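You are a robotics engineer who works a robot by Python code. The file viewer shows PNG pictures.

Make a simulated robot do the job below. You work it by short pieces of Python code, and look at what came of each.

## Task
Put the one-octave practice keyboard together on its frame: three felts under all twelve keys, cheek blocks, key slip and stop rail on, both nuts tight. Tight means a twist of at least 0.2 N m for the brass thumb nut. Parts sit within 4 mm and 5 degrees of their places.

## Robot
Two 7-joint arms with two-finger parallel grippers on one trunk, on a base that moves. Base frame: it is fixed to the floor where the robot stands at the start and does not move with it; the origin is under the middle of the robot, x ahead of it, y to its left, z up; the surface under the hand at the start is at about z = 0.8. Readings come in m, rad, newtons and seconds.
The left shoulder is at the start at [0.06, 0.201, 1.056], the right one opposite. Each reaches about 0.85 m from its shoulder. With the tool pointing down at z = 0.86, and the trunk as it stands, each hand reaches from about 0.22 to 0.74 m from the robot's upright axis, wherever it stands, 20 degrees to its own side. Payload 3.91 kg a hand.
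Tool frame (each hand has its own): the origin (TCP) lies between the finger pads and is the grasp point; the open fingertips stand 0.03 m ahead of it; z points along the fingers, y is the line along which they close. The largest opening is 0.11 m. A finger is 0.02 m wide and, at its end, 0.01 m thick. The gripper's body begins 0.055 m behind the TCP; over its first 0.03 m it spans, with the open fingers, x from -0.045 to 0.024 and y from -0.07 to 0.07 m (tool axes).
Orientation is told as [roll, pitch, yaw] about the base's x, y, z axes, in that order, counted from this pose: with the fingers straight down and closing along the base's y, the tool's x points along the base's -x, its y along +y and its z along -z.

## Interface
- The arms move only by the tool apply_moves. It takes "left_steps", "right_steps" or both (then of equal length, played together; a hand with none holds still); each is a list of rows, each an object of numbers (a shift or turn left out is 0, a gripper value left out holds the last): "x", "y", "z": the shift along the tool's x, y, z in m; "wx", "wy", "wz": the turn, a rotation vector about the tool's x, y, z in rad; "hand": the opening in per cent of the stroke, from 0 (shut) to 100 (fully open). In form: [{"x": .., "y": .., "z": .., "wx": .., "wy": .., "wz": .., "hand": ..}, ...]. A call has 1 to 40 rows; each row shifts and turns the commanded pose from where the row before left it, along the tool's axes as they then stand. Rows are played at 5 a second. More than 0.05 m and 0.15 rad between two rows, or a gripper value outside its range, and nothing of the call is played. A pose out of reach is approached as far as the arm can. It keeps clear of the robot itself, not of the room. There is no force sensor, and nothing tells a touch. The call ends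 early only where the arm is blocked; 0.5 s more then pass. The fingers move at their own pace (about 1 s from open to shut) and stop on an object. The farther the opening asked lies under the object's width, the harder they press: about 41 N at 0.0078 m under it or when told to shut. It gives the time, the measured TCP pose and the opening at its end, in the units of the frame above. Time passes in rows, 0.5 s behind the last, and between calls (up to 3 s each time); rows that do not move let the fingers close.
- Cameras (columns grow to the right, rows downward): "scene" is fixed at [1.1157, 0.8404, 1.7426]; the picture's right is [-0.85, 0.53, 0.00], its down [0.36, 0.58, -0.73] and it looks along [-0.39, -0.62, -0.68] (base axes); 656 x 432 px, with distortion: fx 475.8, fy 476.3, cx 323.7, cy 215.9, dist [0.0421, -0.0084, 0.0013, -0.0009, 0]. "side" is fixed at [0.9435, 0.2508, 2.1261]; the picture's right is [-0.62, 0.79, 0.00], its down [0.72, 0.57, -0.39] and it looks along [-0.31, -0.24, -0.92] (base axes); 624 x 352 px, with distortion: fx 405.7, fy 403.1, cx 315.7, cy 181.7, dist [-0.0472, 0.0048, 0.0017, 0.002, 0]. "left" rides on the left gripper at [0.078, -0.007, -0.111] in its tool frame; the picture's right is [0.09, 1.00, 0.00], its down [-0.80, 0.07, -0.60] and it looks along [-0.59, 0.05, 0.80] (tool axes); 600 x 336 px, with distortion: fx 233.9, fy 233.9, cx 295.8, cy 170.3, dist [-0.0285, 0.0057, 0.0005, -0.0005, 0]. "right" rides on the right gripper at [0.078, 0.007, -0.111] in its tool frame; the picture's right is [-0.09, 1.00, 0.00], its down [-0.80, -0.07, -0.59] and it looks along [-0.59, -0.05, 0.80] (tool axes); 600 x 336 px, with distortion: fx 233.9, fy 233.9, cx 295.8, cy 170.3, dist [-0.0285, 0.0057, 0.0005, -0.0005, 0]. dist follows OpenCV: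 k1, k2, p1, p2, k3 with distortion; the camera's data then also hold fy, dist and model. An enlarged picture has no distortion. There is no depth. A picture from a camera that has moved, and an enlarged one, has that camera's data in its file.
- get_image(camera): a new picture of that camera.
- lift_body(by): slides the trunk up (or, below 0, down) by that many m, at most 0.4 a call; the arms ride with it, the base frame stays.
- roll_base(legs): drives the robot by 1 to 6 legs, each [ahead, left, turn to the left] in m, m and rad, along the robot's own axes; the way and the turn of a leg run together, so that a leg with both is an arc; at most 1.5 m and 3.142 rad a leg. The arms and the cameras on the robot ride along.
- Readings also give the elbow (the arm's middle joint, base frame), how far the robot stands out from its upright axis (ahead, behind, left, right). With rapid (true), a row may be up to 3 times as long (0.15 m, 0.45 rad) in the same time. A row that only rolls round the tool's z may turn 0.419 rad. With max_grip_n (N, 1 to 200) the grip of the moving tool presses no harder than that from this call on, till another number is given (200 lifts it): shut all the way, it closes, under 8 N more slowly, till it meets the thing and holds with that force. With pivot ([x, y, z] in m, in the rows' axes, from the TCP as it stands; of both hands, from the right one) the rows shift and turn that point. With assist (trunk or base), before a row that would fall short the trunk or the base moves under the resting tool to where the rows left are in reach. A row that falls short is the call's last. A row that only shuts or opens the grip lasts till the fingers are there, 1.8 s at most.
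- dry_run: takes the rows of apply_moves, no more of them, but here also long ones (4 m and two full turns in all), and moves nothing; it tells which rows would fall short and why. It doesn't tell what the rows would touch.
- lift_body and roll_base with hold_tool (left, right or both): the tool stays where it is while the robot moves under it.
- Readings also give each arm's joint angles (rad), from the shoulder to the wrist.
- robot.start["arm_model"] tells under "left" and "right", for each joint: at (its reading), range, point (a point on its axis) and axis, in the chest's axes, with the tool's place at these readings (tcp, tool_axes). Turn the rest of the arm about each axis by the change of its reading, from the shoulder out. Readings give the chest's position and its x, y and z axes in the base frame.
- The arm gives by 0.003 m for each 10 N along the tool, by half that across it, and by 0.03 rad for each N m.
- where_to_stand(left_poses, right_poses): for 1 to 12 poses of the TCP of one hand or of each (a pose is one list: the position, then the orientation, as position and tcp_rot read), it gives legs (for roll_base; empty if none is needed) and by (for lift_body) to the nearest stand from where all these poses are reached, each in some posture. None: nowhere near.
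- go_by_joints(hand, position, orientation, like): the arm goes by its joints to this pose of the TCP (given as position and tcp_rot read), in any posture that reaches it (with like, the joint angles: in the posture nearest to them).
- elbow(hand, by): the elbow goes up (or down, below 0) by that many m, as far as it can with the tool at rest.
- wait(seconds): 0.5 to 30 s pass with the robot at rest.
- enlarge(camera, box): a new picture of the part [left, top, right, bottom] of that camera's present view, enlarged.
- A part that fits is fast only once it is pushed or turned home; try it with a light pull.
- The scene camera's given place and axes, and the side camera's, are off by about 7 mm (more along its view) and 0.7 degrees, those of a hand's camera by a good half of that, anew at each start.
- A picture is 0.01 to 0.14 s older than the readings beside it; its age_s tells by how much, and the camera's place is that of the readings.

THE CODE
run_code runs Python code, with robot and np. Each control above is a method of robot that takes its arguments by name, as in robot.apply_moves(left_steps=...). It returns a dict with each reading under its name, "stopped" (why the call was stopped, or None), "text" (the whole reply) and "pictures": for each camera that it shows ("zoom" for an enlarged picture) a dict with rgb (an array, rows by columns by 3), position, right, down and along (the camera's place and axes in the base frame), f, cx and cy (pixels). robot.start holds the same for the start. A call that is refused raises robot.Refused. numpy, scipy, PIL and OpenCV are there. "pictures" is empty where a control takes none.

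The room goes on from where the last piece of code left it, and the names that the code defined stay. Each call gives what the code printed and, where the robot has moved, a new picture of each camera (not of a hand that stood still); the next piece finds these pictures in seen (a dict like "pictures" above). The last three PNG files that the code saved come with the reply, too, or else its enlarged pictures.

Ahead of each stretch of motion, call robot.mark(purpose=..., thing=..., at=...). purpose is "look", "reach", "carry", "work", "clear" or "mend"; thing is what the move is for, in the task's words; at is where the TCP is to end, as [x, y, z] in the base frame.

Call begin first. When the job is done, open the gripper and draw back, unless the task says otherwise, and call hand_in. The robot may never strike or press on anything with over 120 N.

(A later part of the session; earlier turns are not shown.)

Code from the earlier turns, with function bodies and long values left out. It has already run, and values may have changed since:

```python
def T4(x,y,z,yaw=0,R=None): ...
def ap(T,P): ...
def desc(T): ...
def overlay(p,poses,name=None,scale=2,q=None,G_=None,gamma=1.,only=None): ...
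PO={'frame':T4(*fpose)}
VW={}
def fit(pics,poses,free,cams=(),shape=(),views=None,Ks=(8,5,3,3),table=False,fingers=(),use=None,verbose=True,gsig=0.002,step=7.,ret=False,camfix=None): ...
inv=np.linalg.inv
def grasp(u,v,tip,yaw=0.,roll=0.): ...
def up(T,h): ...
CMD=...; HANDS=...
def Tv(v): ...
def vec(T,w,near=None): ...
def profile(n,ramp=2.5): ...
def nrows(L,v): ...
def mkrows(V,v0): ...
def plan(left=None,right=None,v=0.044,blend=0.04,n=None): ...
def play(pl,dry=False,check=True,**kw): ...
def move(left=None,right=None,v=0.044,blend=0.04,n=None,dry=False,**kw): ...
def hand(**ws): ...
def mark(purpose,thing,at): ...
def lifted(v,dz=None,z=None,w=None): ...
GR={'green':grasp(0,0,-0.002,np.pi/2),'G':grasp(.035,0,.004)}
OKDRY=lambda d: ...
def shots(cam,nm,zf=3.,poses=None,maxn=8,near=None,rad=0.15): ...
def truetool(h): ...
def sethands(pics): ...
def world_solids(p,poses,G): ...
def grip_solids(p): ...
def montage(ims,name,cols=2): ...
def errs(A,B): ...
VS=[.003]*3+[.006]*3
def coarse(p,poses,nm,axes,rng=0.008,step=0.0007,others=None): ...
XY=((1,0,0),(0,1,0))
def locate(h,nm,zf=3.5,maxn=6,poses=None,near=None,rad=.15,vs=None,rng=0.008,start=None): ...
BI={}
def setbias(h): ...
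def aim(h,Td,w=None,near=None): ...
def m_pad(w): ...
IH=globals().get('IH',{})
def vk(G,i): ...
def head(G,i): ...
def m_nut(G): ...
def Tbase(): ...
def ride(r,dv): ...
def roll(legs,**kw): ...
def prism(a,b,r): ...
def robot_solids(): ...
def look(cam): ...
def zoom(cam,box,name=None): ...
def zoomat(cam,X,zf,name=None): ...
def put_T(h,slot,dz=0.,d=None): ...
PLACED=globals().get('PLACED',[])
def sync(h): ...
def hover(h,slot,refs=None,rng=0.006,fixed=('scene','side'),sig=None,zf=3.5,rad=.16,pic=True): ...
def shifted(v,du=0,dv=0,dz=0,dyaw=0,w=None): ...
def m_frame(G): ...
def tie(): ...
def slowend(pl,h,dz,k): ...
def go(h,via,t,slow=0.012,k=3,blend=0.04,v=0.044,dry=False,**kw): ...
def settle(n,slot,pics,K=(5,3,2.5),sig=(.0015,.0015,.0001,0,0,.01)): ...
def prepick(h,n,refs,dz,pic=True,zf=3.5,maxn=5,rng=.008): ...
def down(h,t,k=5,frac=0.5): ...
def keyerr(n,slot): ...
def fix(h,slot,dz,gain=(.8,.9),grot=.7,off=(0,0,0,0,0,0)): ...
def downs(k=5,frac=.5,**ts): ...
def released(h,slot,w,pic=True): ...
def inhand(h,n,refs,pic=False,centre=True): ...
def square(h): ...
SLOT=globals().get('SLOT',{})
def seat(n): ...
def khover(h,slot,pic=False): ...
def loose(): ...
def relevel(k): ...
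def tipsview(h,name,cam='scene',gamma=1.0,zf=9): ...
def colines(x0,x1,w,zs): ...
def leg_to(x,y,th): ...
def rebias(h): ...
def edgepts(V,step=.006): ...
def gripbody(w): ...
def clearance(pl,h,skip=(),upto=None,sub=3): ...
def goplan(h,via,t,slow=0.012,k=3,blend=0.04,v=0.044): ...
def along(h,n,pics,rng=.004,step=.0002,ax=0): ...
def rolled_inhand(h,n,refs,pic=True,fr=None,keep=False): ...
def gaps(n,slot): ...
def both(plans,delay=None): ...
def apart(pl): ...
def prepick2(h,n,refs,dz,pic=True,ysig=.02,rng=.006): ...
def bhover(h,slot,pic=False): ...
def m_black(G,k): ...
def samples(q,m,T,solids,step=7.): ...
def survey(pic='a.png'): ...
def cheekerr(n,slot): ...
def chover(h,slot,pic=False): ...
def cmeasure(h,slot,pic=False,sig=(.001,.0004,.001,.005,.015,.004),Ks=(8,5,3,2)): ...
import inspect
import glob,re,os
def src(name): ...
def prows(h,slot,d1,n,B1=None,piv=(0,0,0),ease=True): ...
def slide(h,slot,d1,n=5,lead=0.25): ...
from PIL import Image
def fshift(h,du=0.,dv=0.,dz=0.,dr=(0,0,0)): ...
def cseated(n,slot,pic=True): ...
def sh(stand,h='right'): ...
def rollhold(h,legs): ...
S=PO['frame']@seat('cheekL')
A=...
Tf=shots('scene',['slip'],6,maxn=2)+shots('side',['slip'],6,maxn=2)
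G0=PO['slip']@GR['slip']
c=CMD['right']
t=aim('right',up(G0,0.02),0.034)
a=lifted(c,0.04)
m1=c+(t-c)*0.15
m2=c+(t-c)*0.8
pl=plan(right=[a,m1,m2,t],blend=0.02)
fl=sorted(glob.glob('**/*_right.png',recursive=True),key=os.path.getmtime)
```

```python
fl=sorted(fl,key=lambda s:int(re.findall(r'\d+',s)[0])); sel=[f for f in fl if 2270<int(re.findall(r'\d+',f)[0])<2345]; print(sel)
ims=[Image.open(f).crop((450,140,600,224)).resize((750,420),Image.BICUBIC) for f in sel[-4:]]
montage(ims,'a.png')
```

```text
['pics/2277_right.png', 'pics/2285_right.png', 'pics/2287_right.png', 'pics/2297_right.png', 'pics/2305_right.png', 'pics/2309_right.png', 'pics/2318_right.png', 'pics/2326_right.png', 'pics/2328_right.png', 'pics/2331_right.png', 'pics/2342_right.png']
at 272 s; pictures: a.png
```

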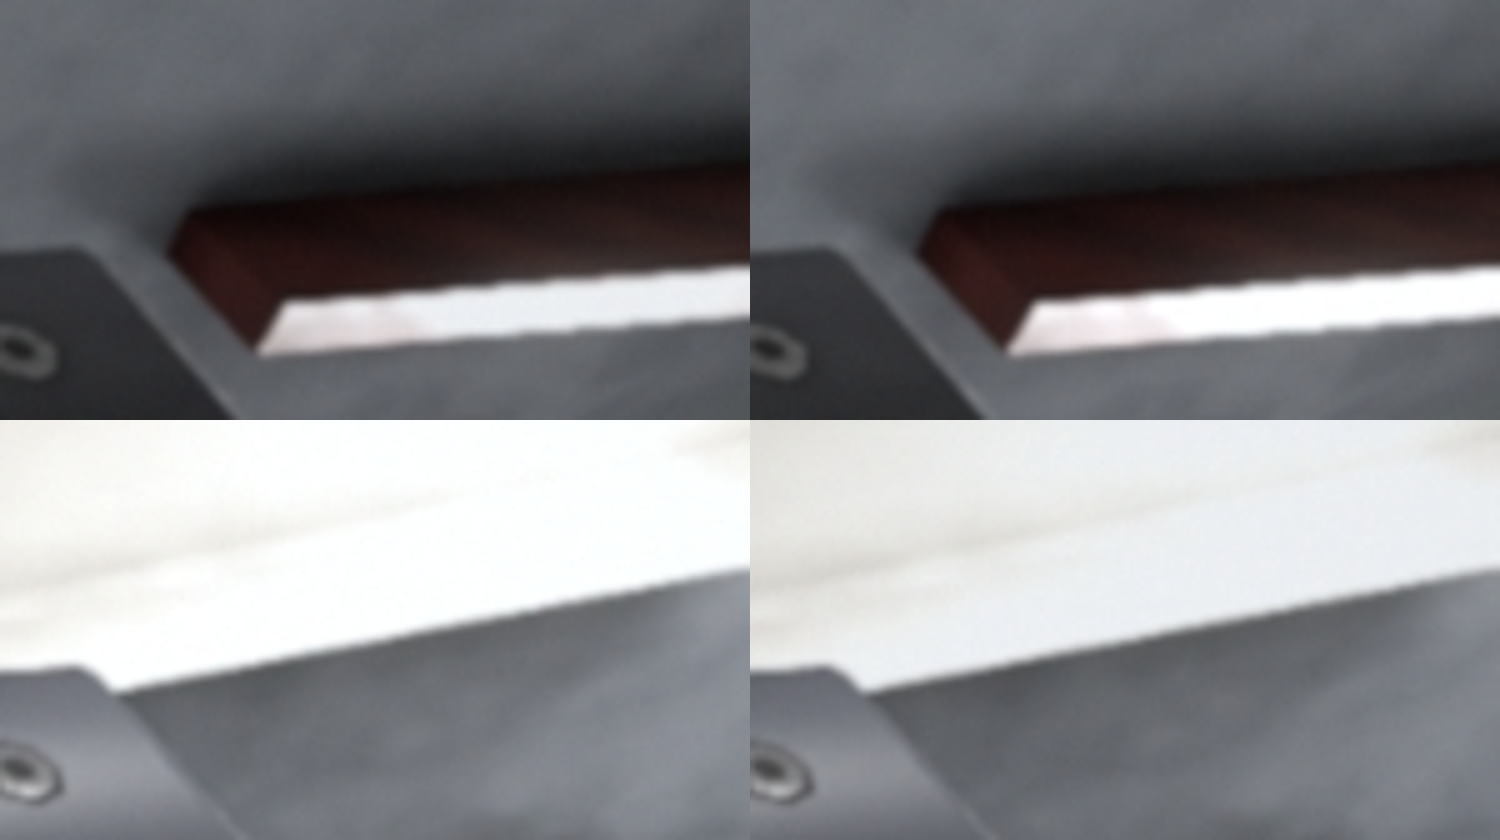

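```python
a=lifted(c,0.045); pl=plan(right=[a,m1,m2,t],blend=0.015); print(np.round(pl['right'][:3],3))
mark('reach','key slip',G0[:3,3]); play(pl)
T=prepick2('right','slip',[],0.02,ysig=.005); print(desc(PO['slip']))
```

```text
[[ 0.636  0.18   0.893 -0.003 -0.     0.1    0.034]
 [ 0.635  0.175  0.922 -0.003 -0.     0.1    0.034]
 [ 0.63   0.134  0.929 -0.003 -0.     0.106  0.034]]
sc/slip n150 m0.20  si/slip n63 m0.17
part moved [ 0.08 -0.03 -0.02  0.    0.    0.66] tool vs wanted [-4.42  0.9  -3.27 -4.08 -1.88  3.67] true-cmd [ 6.7  3.5  3.3  4.1 -1.9 -3. ]
[ 0.5929 -0.2228  0.7994  0.      0.     -1.416 ]
at 276 s; pictures: scene, right, side, a.png
```

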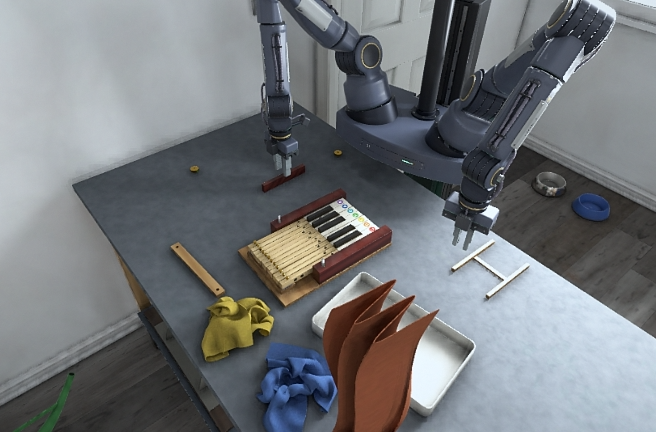

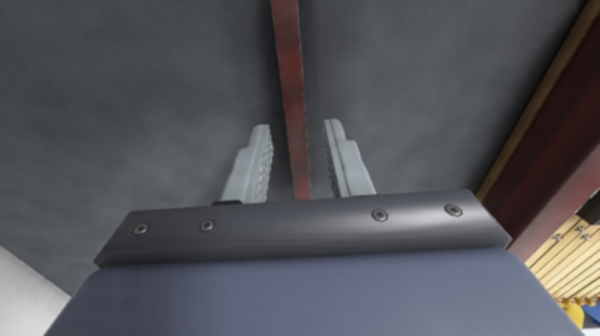

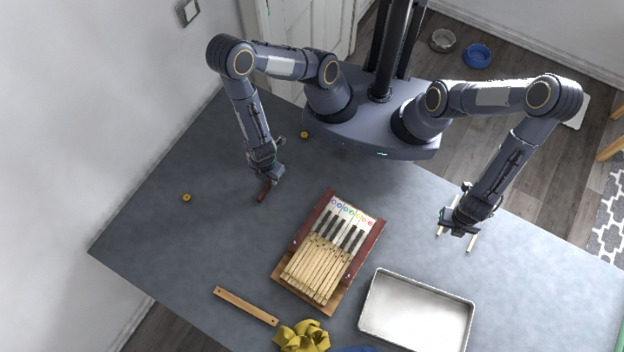

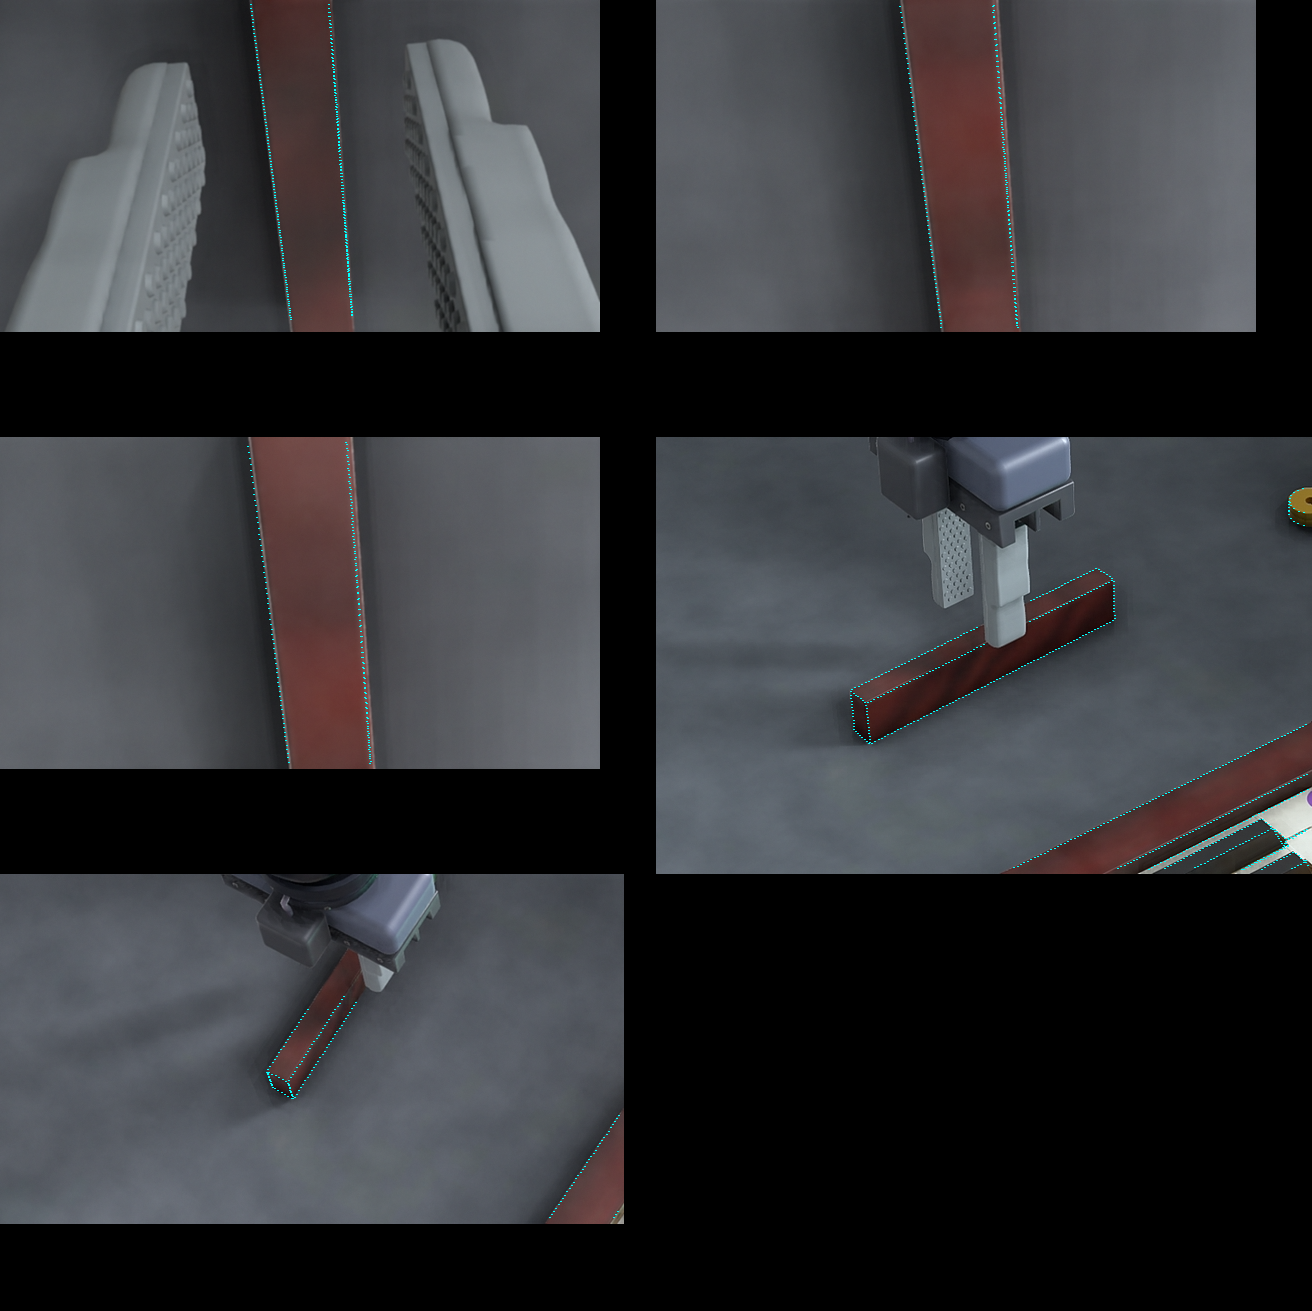

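```python
print('reading-cmd',np.round((vec(HANDS['right'][0],0,CMD['right'][5])-CMD['right'])[:6]*1000,1))
T=prepick2('right','slip',['frame','cheek1','B','A','k5'],0.02,ysig=.005,rng=.003,pic=False)
s=src('tipsview'); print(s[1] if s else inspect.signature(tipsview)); tipsview('right','a.png')
```

```text
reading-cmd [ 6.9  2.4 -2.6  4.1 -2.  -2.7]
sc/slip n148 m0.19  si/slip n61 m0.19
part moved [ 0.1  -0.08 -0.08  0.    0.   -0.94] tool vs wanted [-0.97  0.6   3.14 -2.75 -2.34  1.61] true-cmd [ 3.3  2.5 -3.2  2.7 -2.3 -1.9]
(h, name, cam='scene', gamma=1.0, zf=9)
at 276 s; pictures: a.png
```

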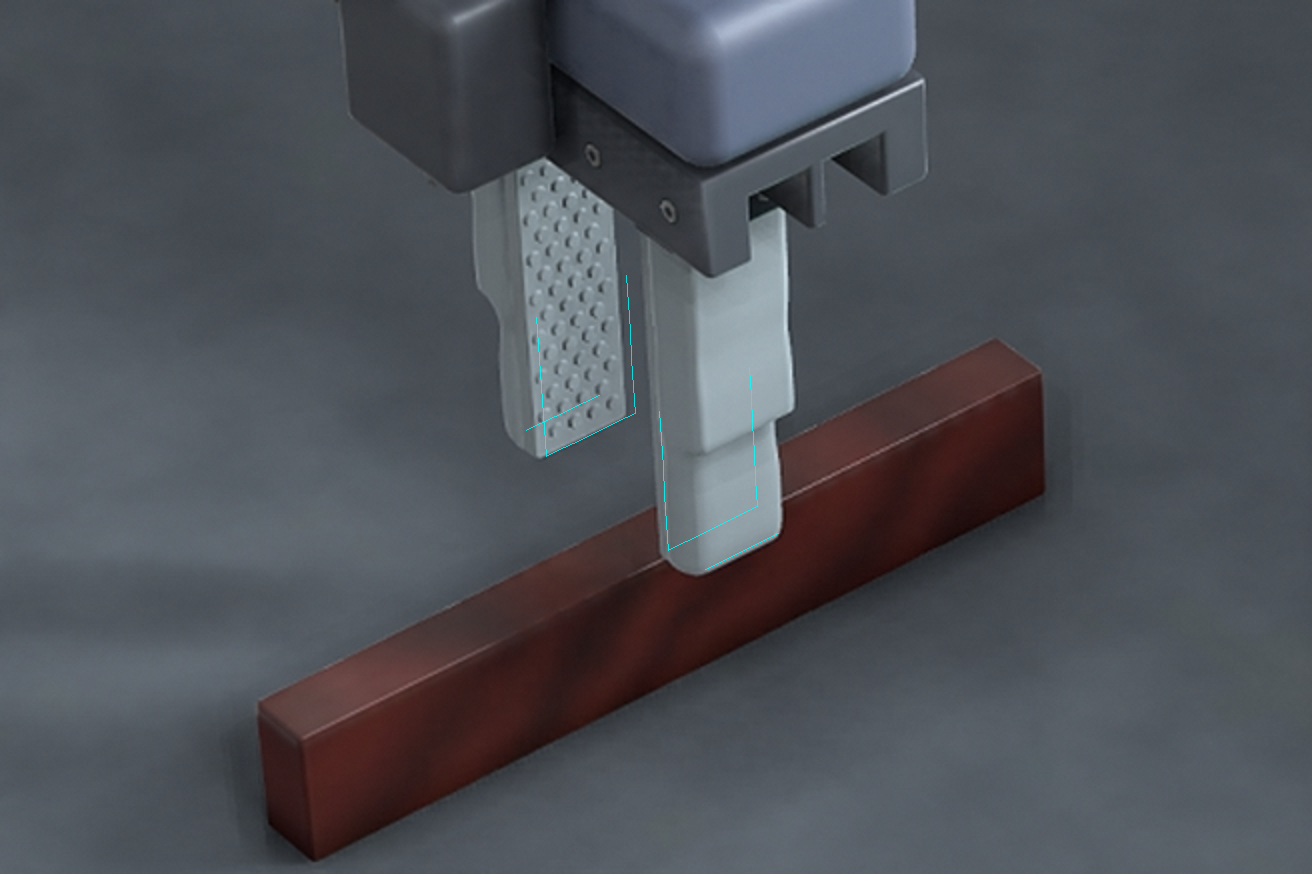

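```python
BI['right']=np.array([6.0,2.6,-2.8,3,-2,-2])*1e-3
G0=PO['slip']@GR['slip']; t=aim('right',G0,0.024)
mark('reach','key slip',G0[:3,3]); down('right',t,k=4,frac=0.6); hand(right=0.,max_grip_n=45)
print('reading-cmd',np.round((vec(HANDS['right'][0],0,CMD['right'][5])-CMD['right'])[:6]*1000,1))
rolled_inhand('right','slip',['frame','cheek1'],keep=True,fr=[.001,.0007,.0002,.002,.003,.008])
tipsview('right','a.png')
```

```text
reading-cmd [ 5.4  4.8 -0.   1.   0.  -1.9]
along 0.0010000000000000026
ri/frame n44 m0.17  ri/slip n181 m0.39  sc/cheek1 n89 m0.31  sc/slip n135 m0.39  si/cheek1 n18 m0.17  si/slip n62 m0.40
right slip grip 0.0128 tool vs planned grasp [ 2.62 -0.15  0.54 -2.33  6.19  2.09] true-cmd [ 3.1  3.8 -3.3  1.4  2.6 -4.8] part [ 0.5926 -0.2213  0.7993  0.0015 -0.0039 -1.4176]
at 278 s; pictures: scene, right, side, c.png, a.png
```

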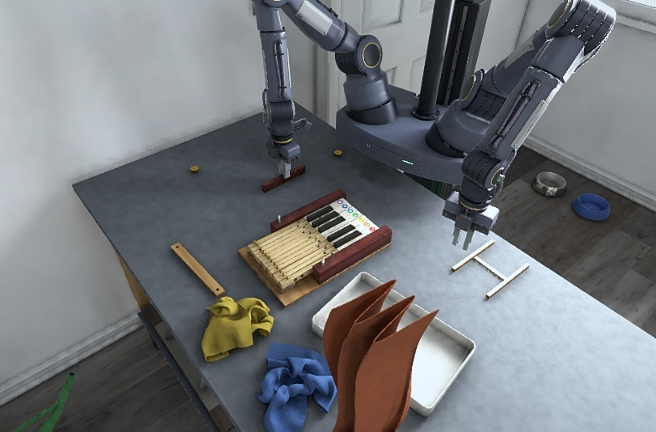

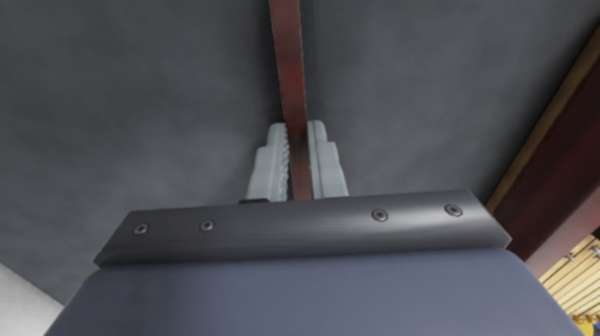

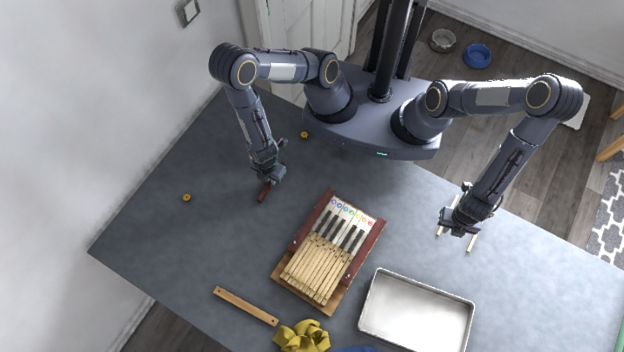

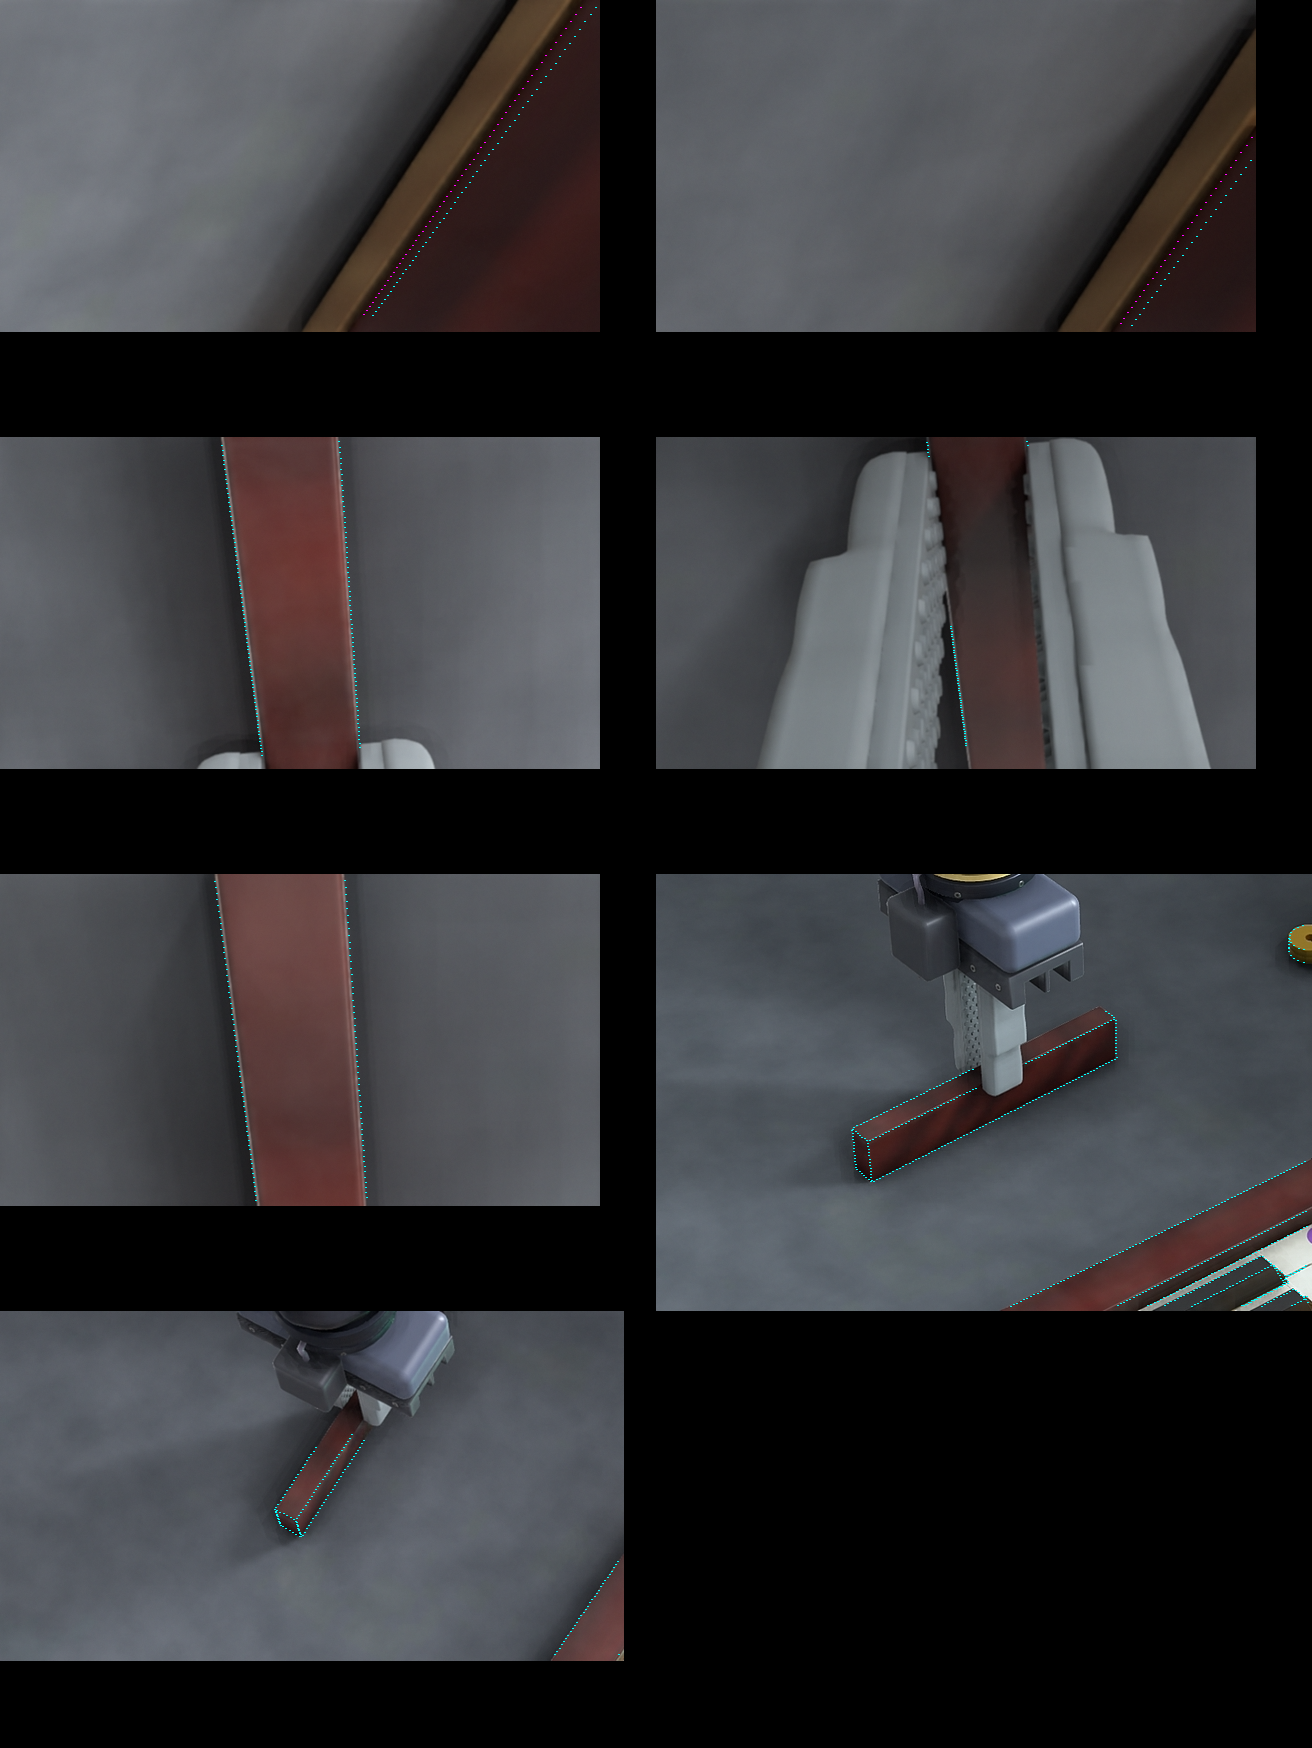

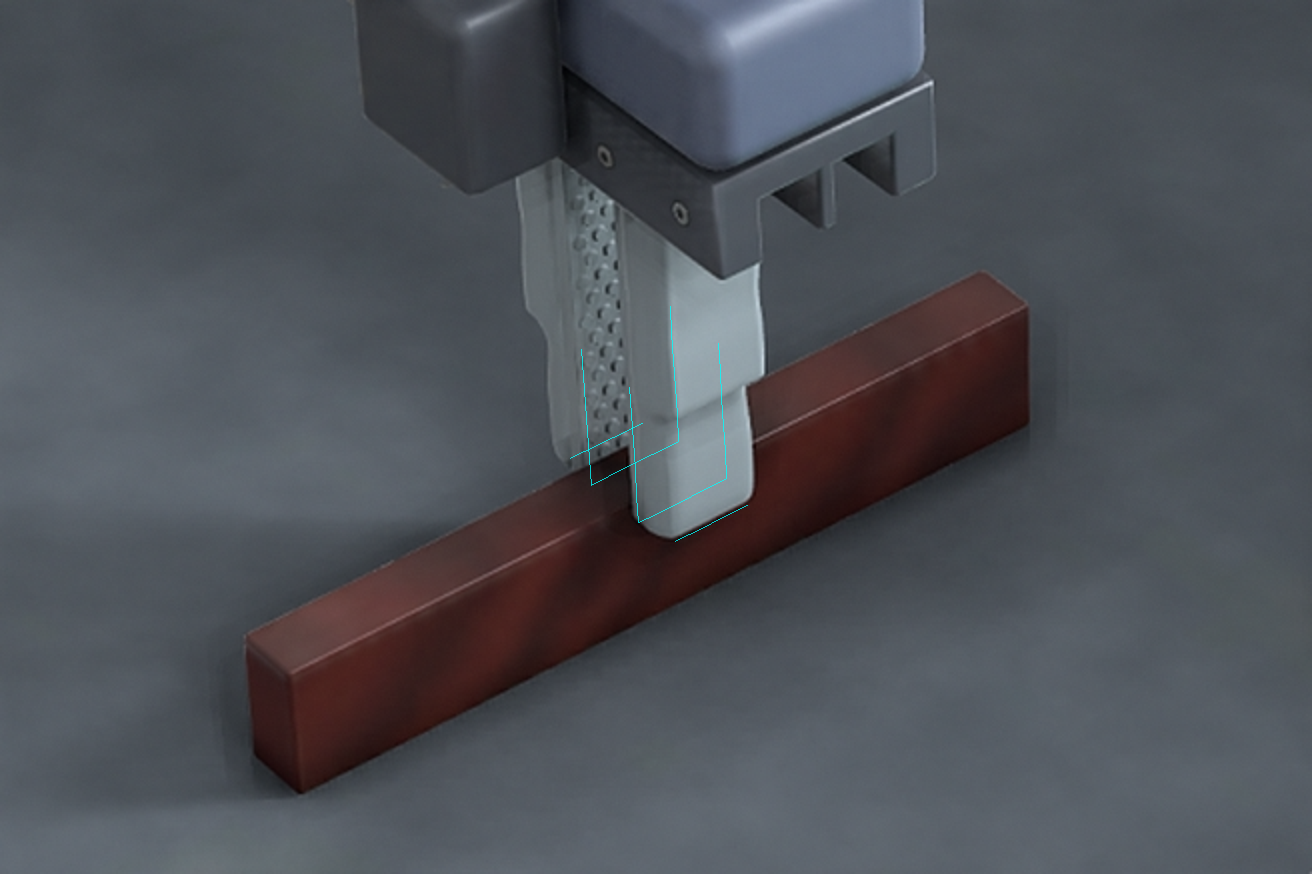

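```python
Tt=Tv(CMD['right'][:6]+np.array([5.2,4.0,-1.2,1,0,-3])*1e-3); D=inv(Tt)@PO['slip']; g=ap(D,[0,0,.025]); print(g*1000)
Tt=Tt@T4(0,g[1],0); IH['right']=('slip',inv(Tt)@PO['slip']); print(desc(inv(IH['right'][1])))
BI['right']=np.array([3.,3.,-1.,0,0,2])*1e-3
c=CMD['right']; t=aim('right',put_T('right','slip',0.052))
a=lifted(c,0.035); m1=c+(t-c)*0.25; m1[2]=0.935; m2=c+(t-c)*0.85; m2[2]=0.94
pl=goplan('right',[a,m1,m2],t,slow=0.006,k=2,blend=0.03); print(np.round(pl['right'],3)); play(pl,dry=True); clearance(pl,'right')
apart({'right':pl['right'],'left':np.repeat(CMD['left'][None],len(pl['right']),0)})
```

```text
[-0.6424  0.2283 29.0918]
[ 0.0001 -0.0005  0.0541  3.1397 -0.0035 -1.571 ]
[[ 0.587 -0.225  0.868 -0.003  0.002  0.158  0.   ]
 [ 0.583 -0.214  0.896 -0.003  0.002  0.217  0.   ]
 [ 0.574 -0.188  0.913 -0.002  0.002  0.35   0.   ]
 [ 0.566 -0.162  0.928 -0.002  0.002  0.483  0.   ]
 [ 0.557 -0.137  0.935 -0.001  0.002  0.616  0.   ]
 [ 0.549 -0.111  0.936 -0.001  0.003  0.749  0.   ]
 [ 0.54  -0.085  0.937 -0.001  0.003  0.882  0.   ]
 [ 0.532 -0.059  0.938 -0.     0.003  1.015  0.   ]
 [ 0.523 -0.034  0.938  0.     0.003  1.148  0.   ]
 [ 0.515 -0.008  0.939  0.001  0.003  1.281  0.   ]
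 [ 0.506  0.018  0.939  0.001  0.003  1.414  0.   ]
 [ 0.498  0.044  0.932  0.002  0.003  1.547  0.   ]
 [ 0.492  0.06   0.926  0.002  0.004  1.632  0.   ]
 [ 0.49   0.066  0.924  0.002  0.004  1.664  0.   ]
 [ 0.49   0.066  0.921  0.002  0.004  1.664  0.   ]
 [ 0.49   0.066  0.918  0.002  0.004  1.664  0.   ]]
16 rows; every row is in reach
16 rows; gaps: part-table -0.1 @0.0; part-cheek1 6.0 @16.0; part-cheek2 6.4 @16.0; part-D 13.7 @16.0; part-F 13.8 @16.0; part-E 13.8 @16.0; part-B 13.9 @16.0; part-A 13.9 @16.0; part-G 13.9 @16.0; part-C 14.0 @16.0; part-k5 21.2 @7.3; part-k3 21.6 @8.3; part-k4 22.0 @9.0; hand-table 24.1 @0.0; part-k2 28.2 @10.3
hands apart, least 0.168 at row 15
at 278 s; pictures: scene, side
```

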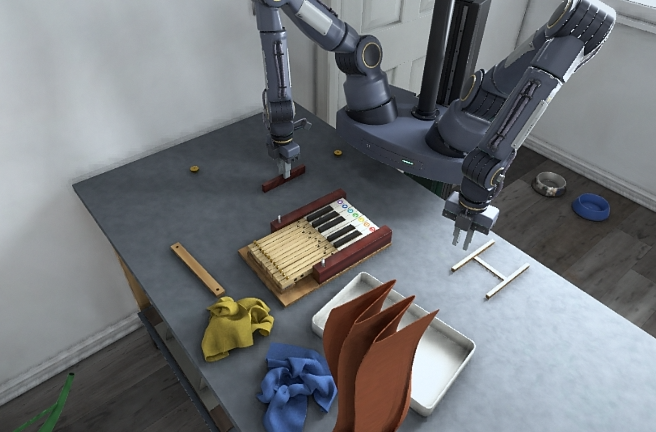

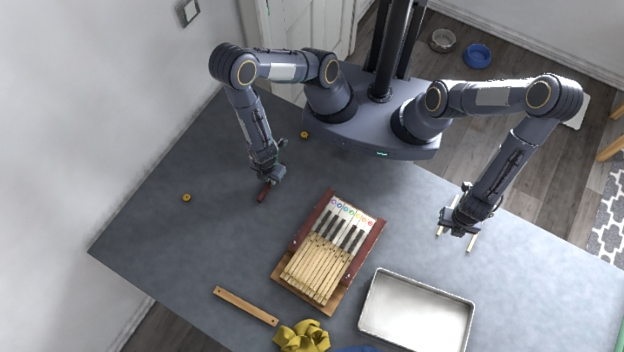

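```python
open('lib28.py','w').write('''
def pmeasure(h,slot,pts,ends,pic=False,sig=(.001,.001,.001,.01,.01,.005),Ks=(8,5,3,2),own=True):
    "held part against its seat: the hand by its camera, the part by the fixed cameras (and the hand's)"
    n=IH[h][0]; refs=['frame']+PLACED; b=look(h); VW[b['view']]=np.zeros(6); PO[n]=HANDS[h][0]@IH[h][1]
    d=coarse(b,PO,refs,XY,0.006); VW[b['view']][:3]-=d; sync(h)
    fit([b],PO,{},views=VS,Ks=(2.5,2,1.5),step=4,use=refs,verbose=False); sync(h)
    Tr=shots(h,refs,3.,maxn=4,near=HANDS[h][0][:3,3],rad=.2); fit(Tr,PO,{},views=VS,Ks=(5,4,3),use=refs,verbose=False); sync(h)
    S=PO['frame']@seat(slot); print('from grip',errs(PO[n],S)); P=PO[n]
    T=[zoomat(c,ap(P,p),z) for c,p,z in pts]
    fit(T,PO,{n:list(sig)},Ks=Ks,use=[n])
    if own:
        T2=shots(h,[n],4.5,maxn=2); fit(T+T2,PO,{n:list(sig)},Ks=(5,3,2),use=[n]); T=T+T2
    print('slip in grip',errs(inv(truetool(h))@PO[n],IH[h][1]))
    IH[h]=(n,inv(truetool(h))@PO[n]); setbias(h); print('true-cmd',np.round(BI[h]*1000,1),'tool in part',desc(inv(IH[h][1])))
    if pic: montage([overlay(p,PO,scale=1.1) for p in T+Tr[:2]],'a.png')
    else: Image.new('RGB',(8,8)).save('a.png')
    e=errs(PO[n],S); D=inv(S)@PO[n]; E=[(ap(D,p)-np.array(p))*1000 for p in ends]
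    print(n,'centre',e[:3],'rot',e[3:],'ends',[np.round(x,2) for x in E]); return e,E
''')
exec(open('lib28.py').read())
mark('carry','key slip',put_T('right','slip')[:3,3]); play(pl)
SP=[('scene',[0,.05,.015],9),('scene',[0,-.05,.015],9),('side',[0,.04,.02],7),('side',[0,-.04,.02],7)]; SE=[[0,.06,0],[0,-.06,0]]
e,E=pmeasure('right','slip',SP,SE,pic=True,sig=(.002,.003,.002,.01,.01,.008),Ks=(14,10,6,3,2)); print(HANDS['right'][1])
```

```text
from grip [-0.31 -1.45 54.38  1.22 -4.54 -8.93]
sc/slip n320 m0.57  si/slip n182 m0.89
ri/slip n147 m0.57  sc/slip n318 m0.52  si/slip n182 m0.71
slip in grip [  1.19   1.96  -0.19  -4.83 -46.35  -1.57]
true-cmd [ 2.6  1.4  1.4 -4.5 -1.2 -6.9] tool in part [ 0.0014 -0.0028  0.0543  3.0933  0.0013 -1.5694]
slip centre [ 0.9  0.5 54.2] rot [ -3.82 -50.87 -10.53] ends [array([ 1.54,  0.49, 53.98]), array([ 0.26,  0.5 , 54.41])]
0.0129
at 282 s; pictures: scene, right, side, a.png
```

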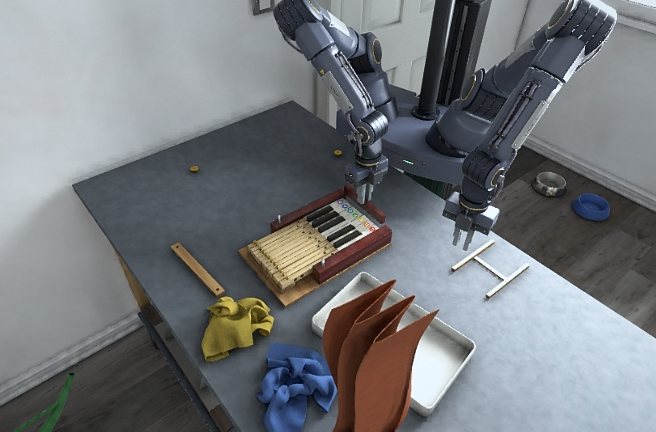

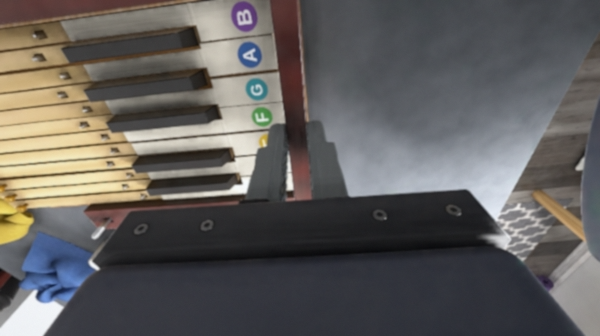

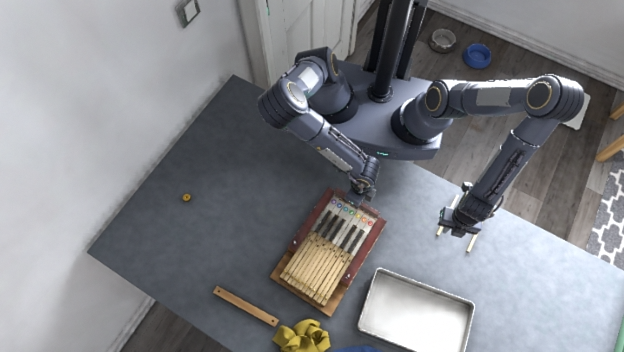

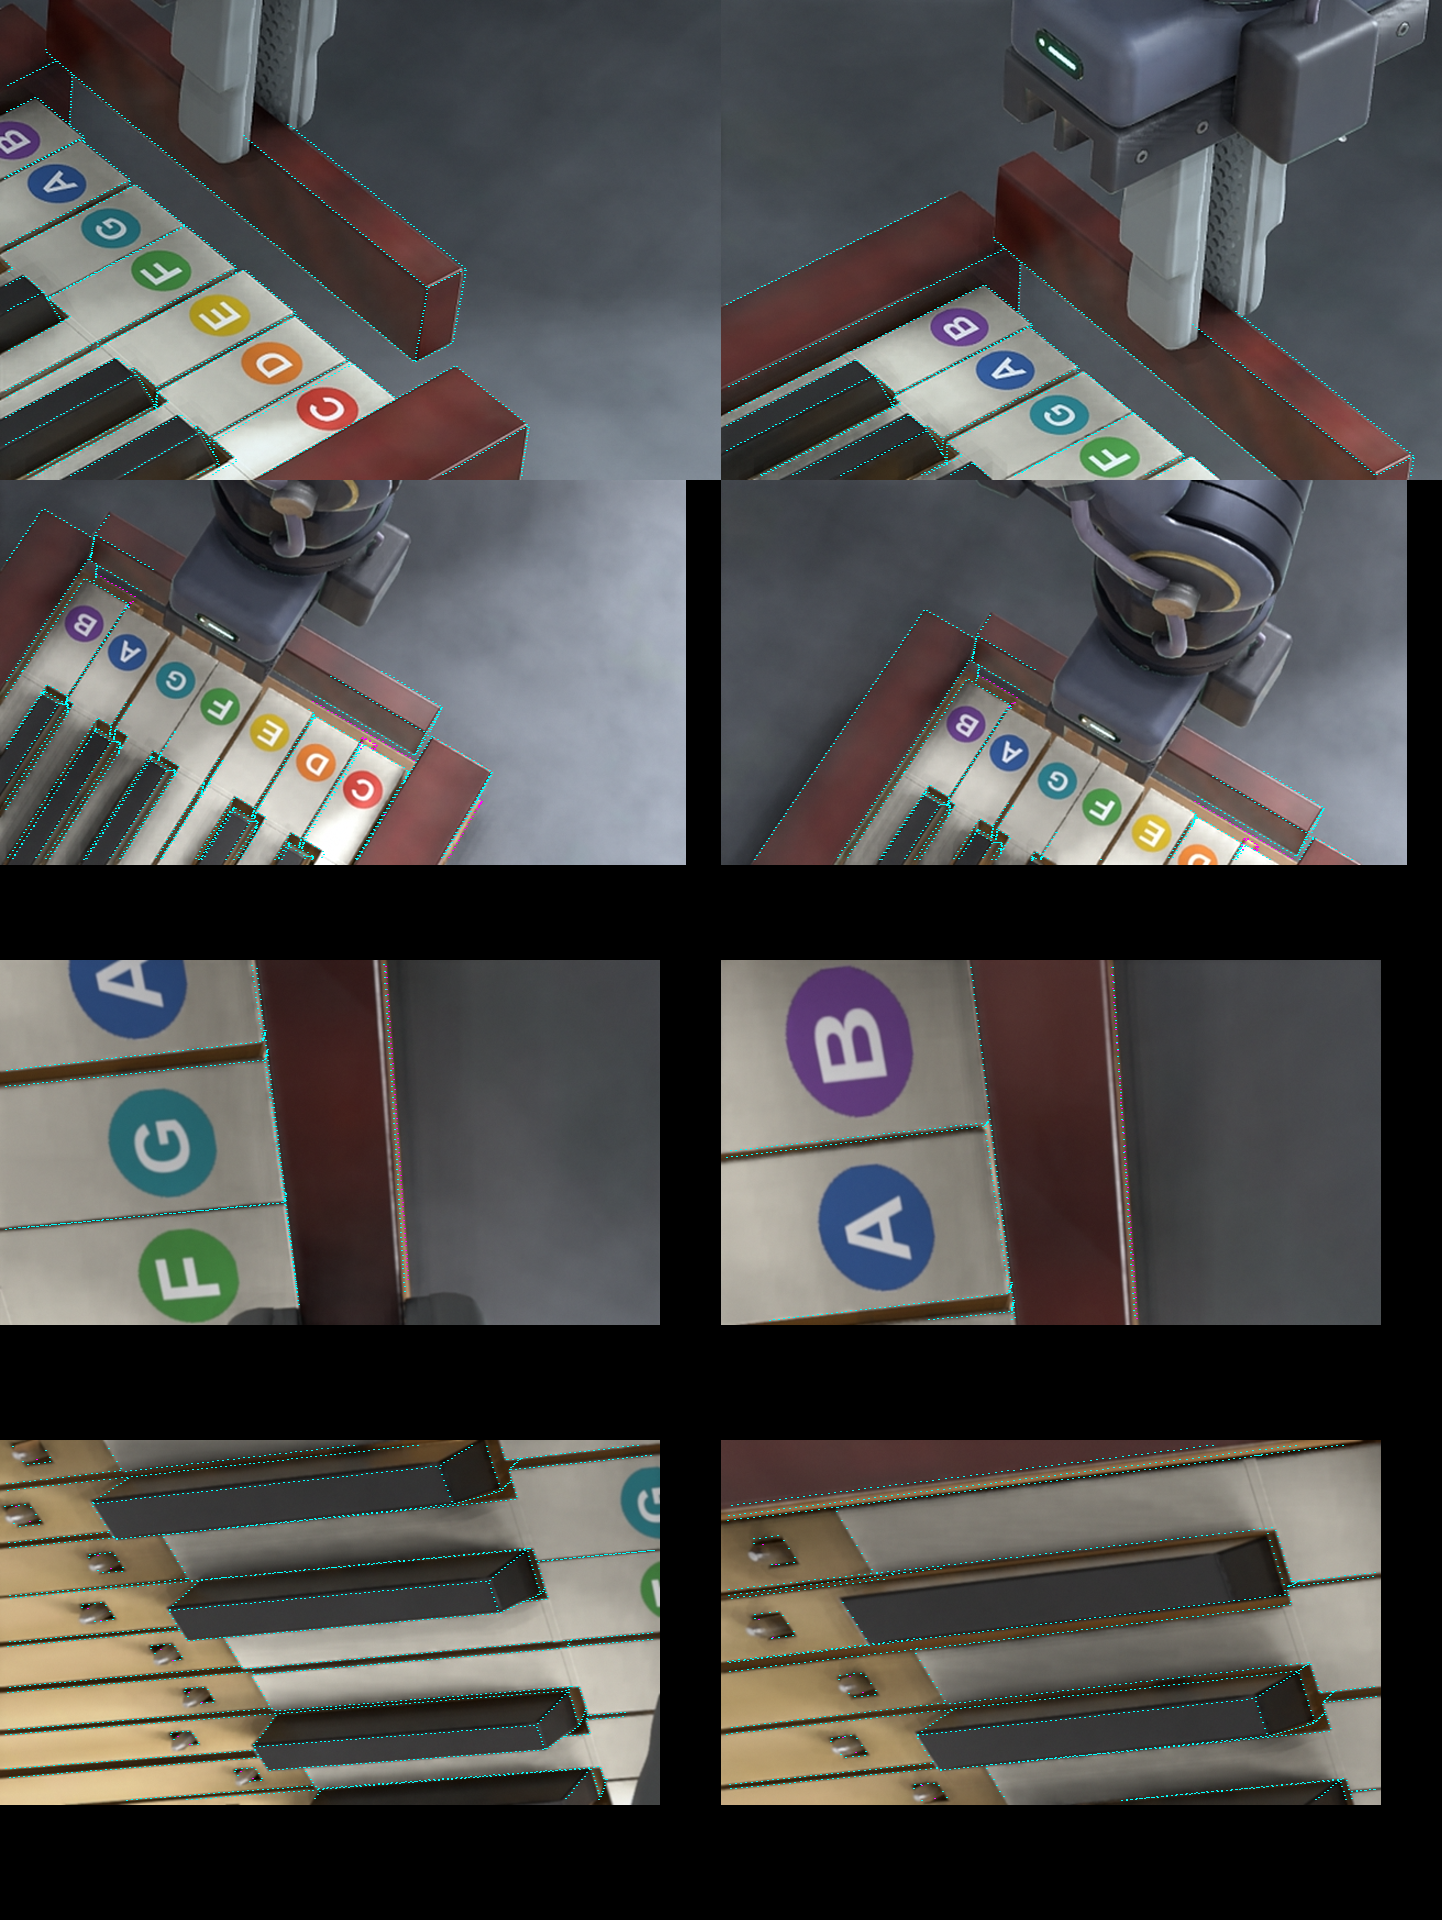

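```python
Pp=PO['slip'].copy()
A=[zoomat('scene',ap(Pp,[0,.08,.013]),20),zoomat('side',ap(Pp,[0,.07,.013]),20),zoomat('left',ap(Pp,[0,.08,.013]),6),zoomat('scene',ap(Pp,[0,-.07,.013]),20)]
montage([overlay(p,PO,scale=1.15) for p in A],'a.png')
montage([Image.fromarray(p['rgb']).resize((int(p['rgb'].shape[1]*1.15),int(p['rgb'].shape[0]*1.15)),Image.BICUBIC) for p in A],'b.png')
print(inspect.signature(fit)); 
```

```text
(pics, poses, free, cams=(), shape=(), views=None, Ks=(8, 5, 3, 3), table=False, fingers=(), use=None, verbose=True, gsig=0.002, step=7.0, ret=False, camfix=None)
at 282 s; pictures: a.png, b.png
```

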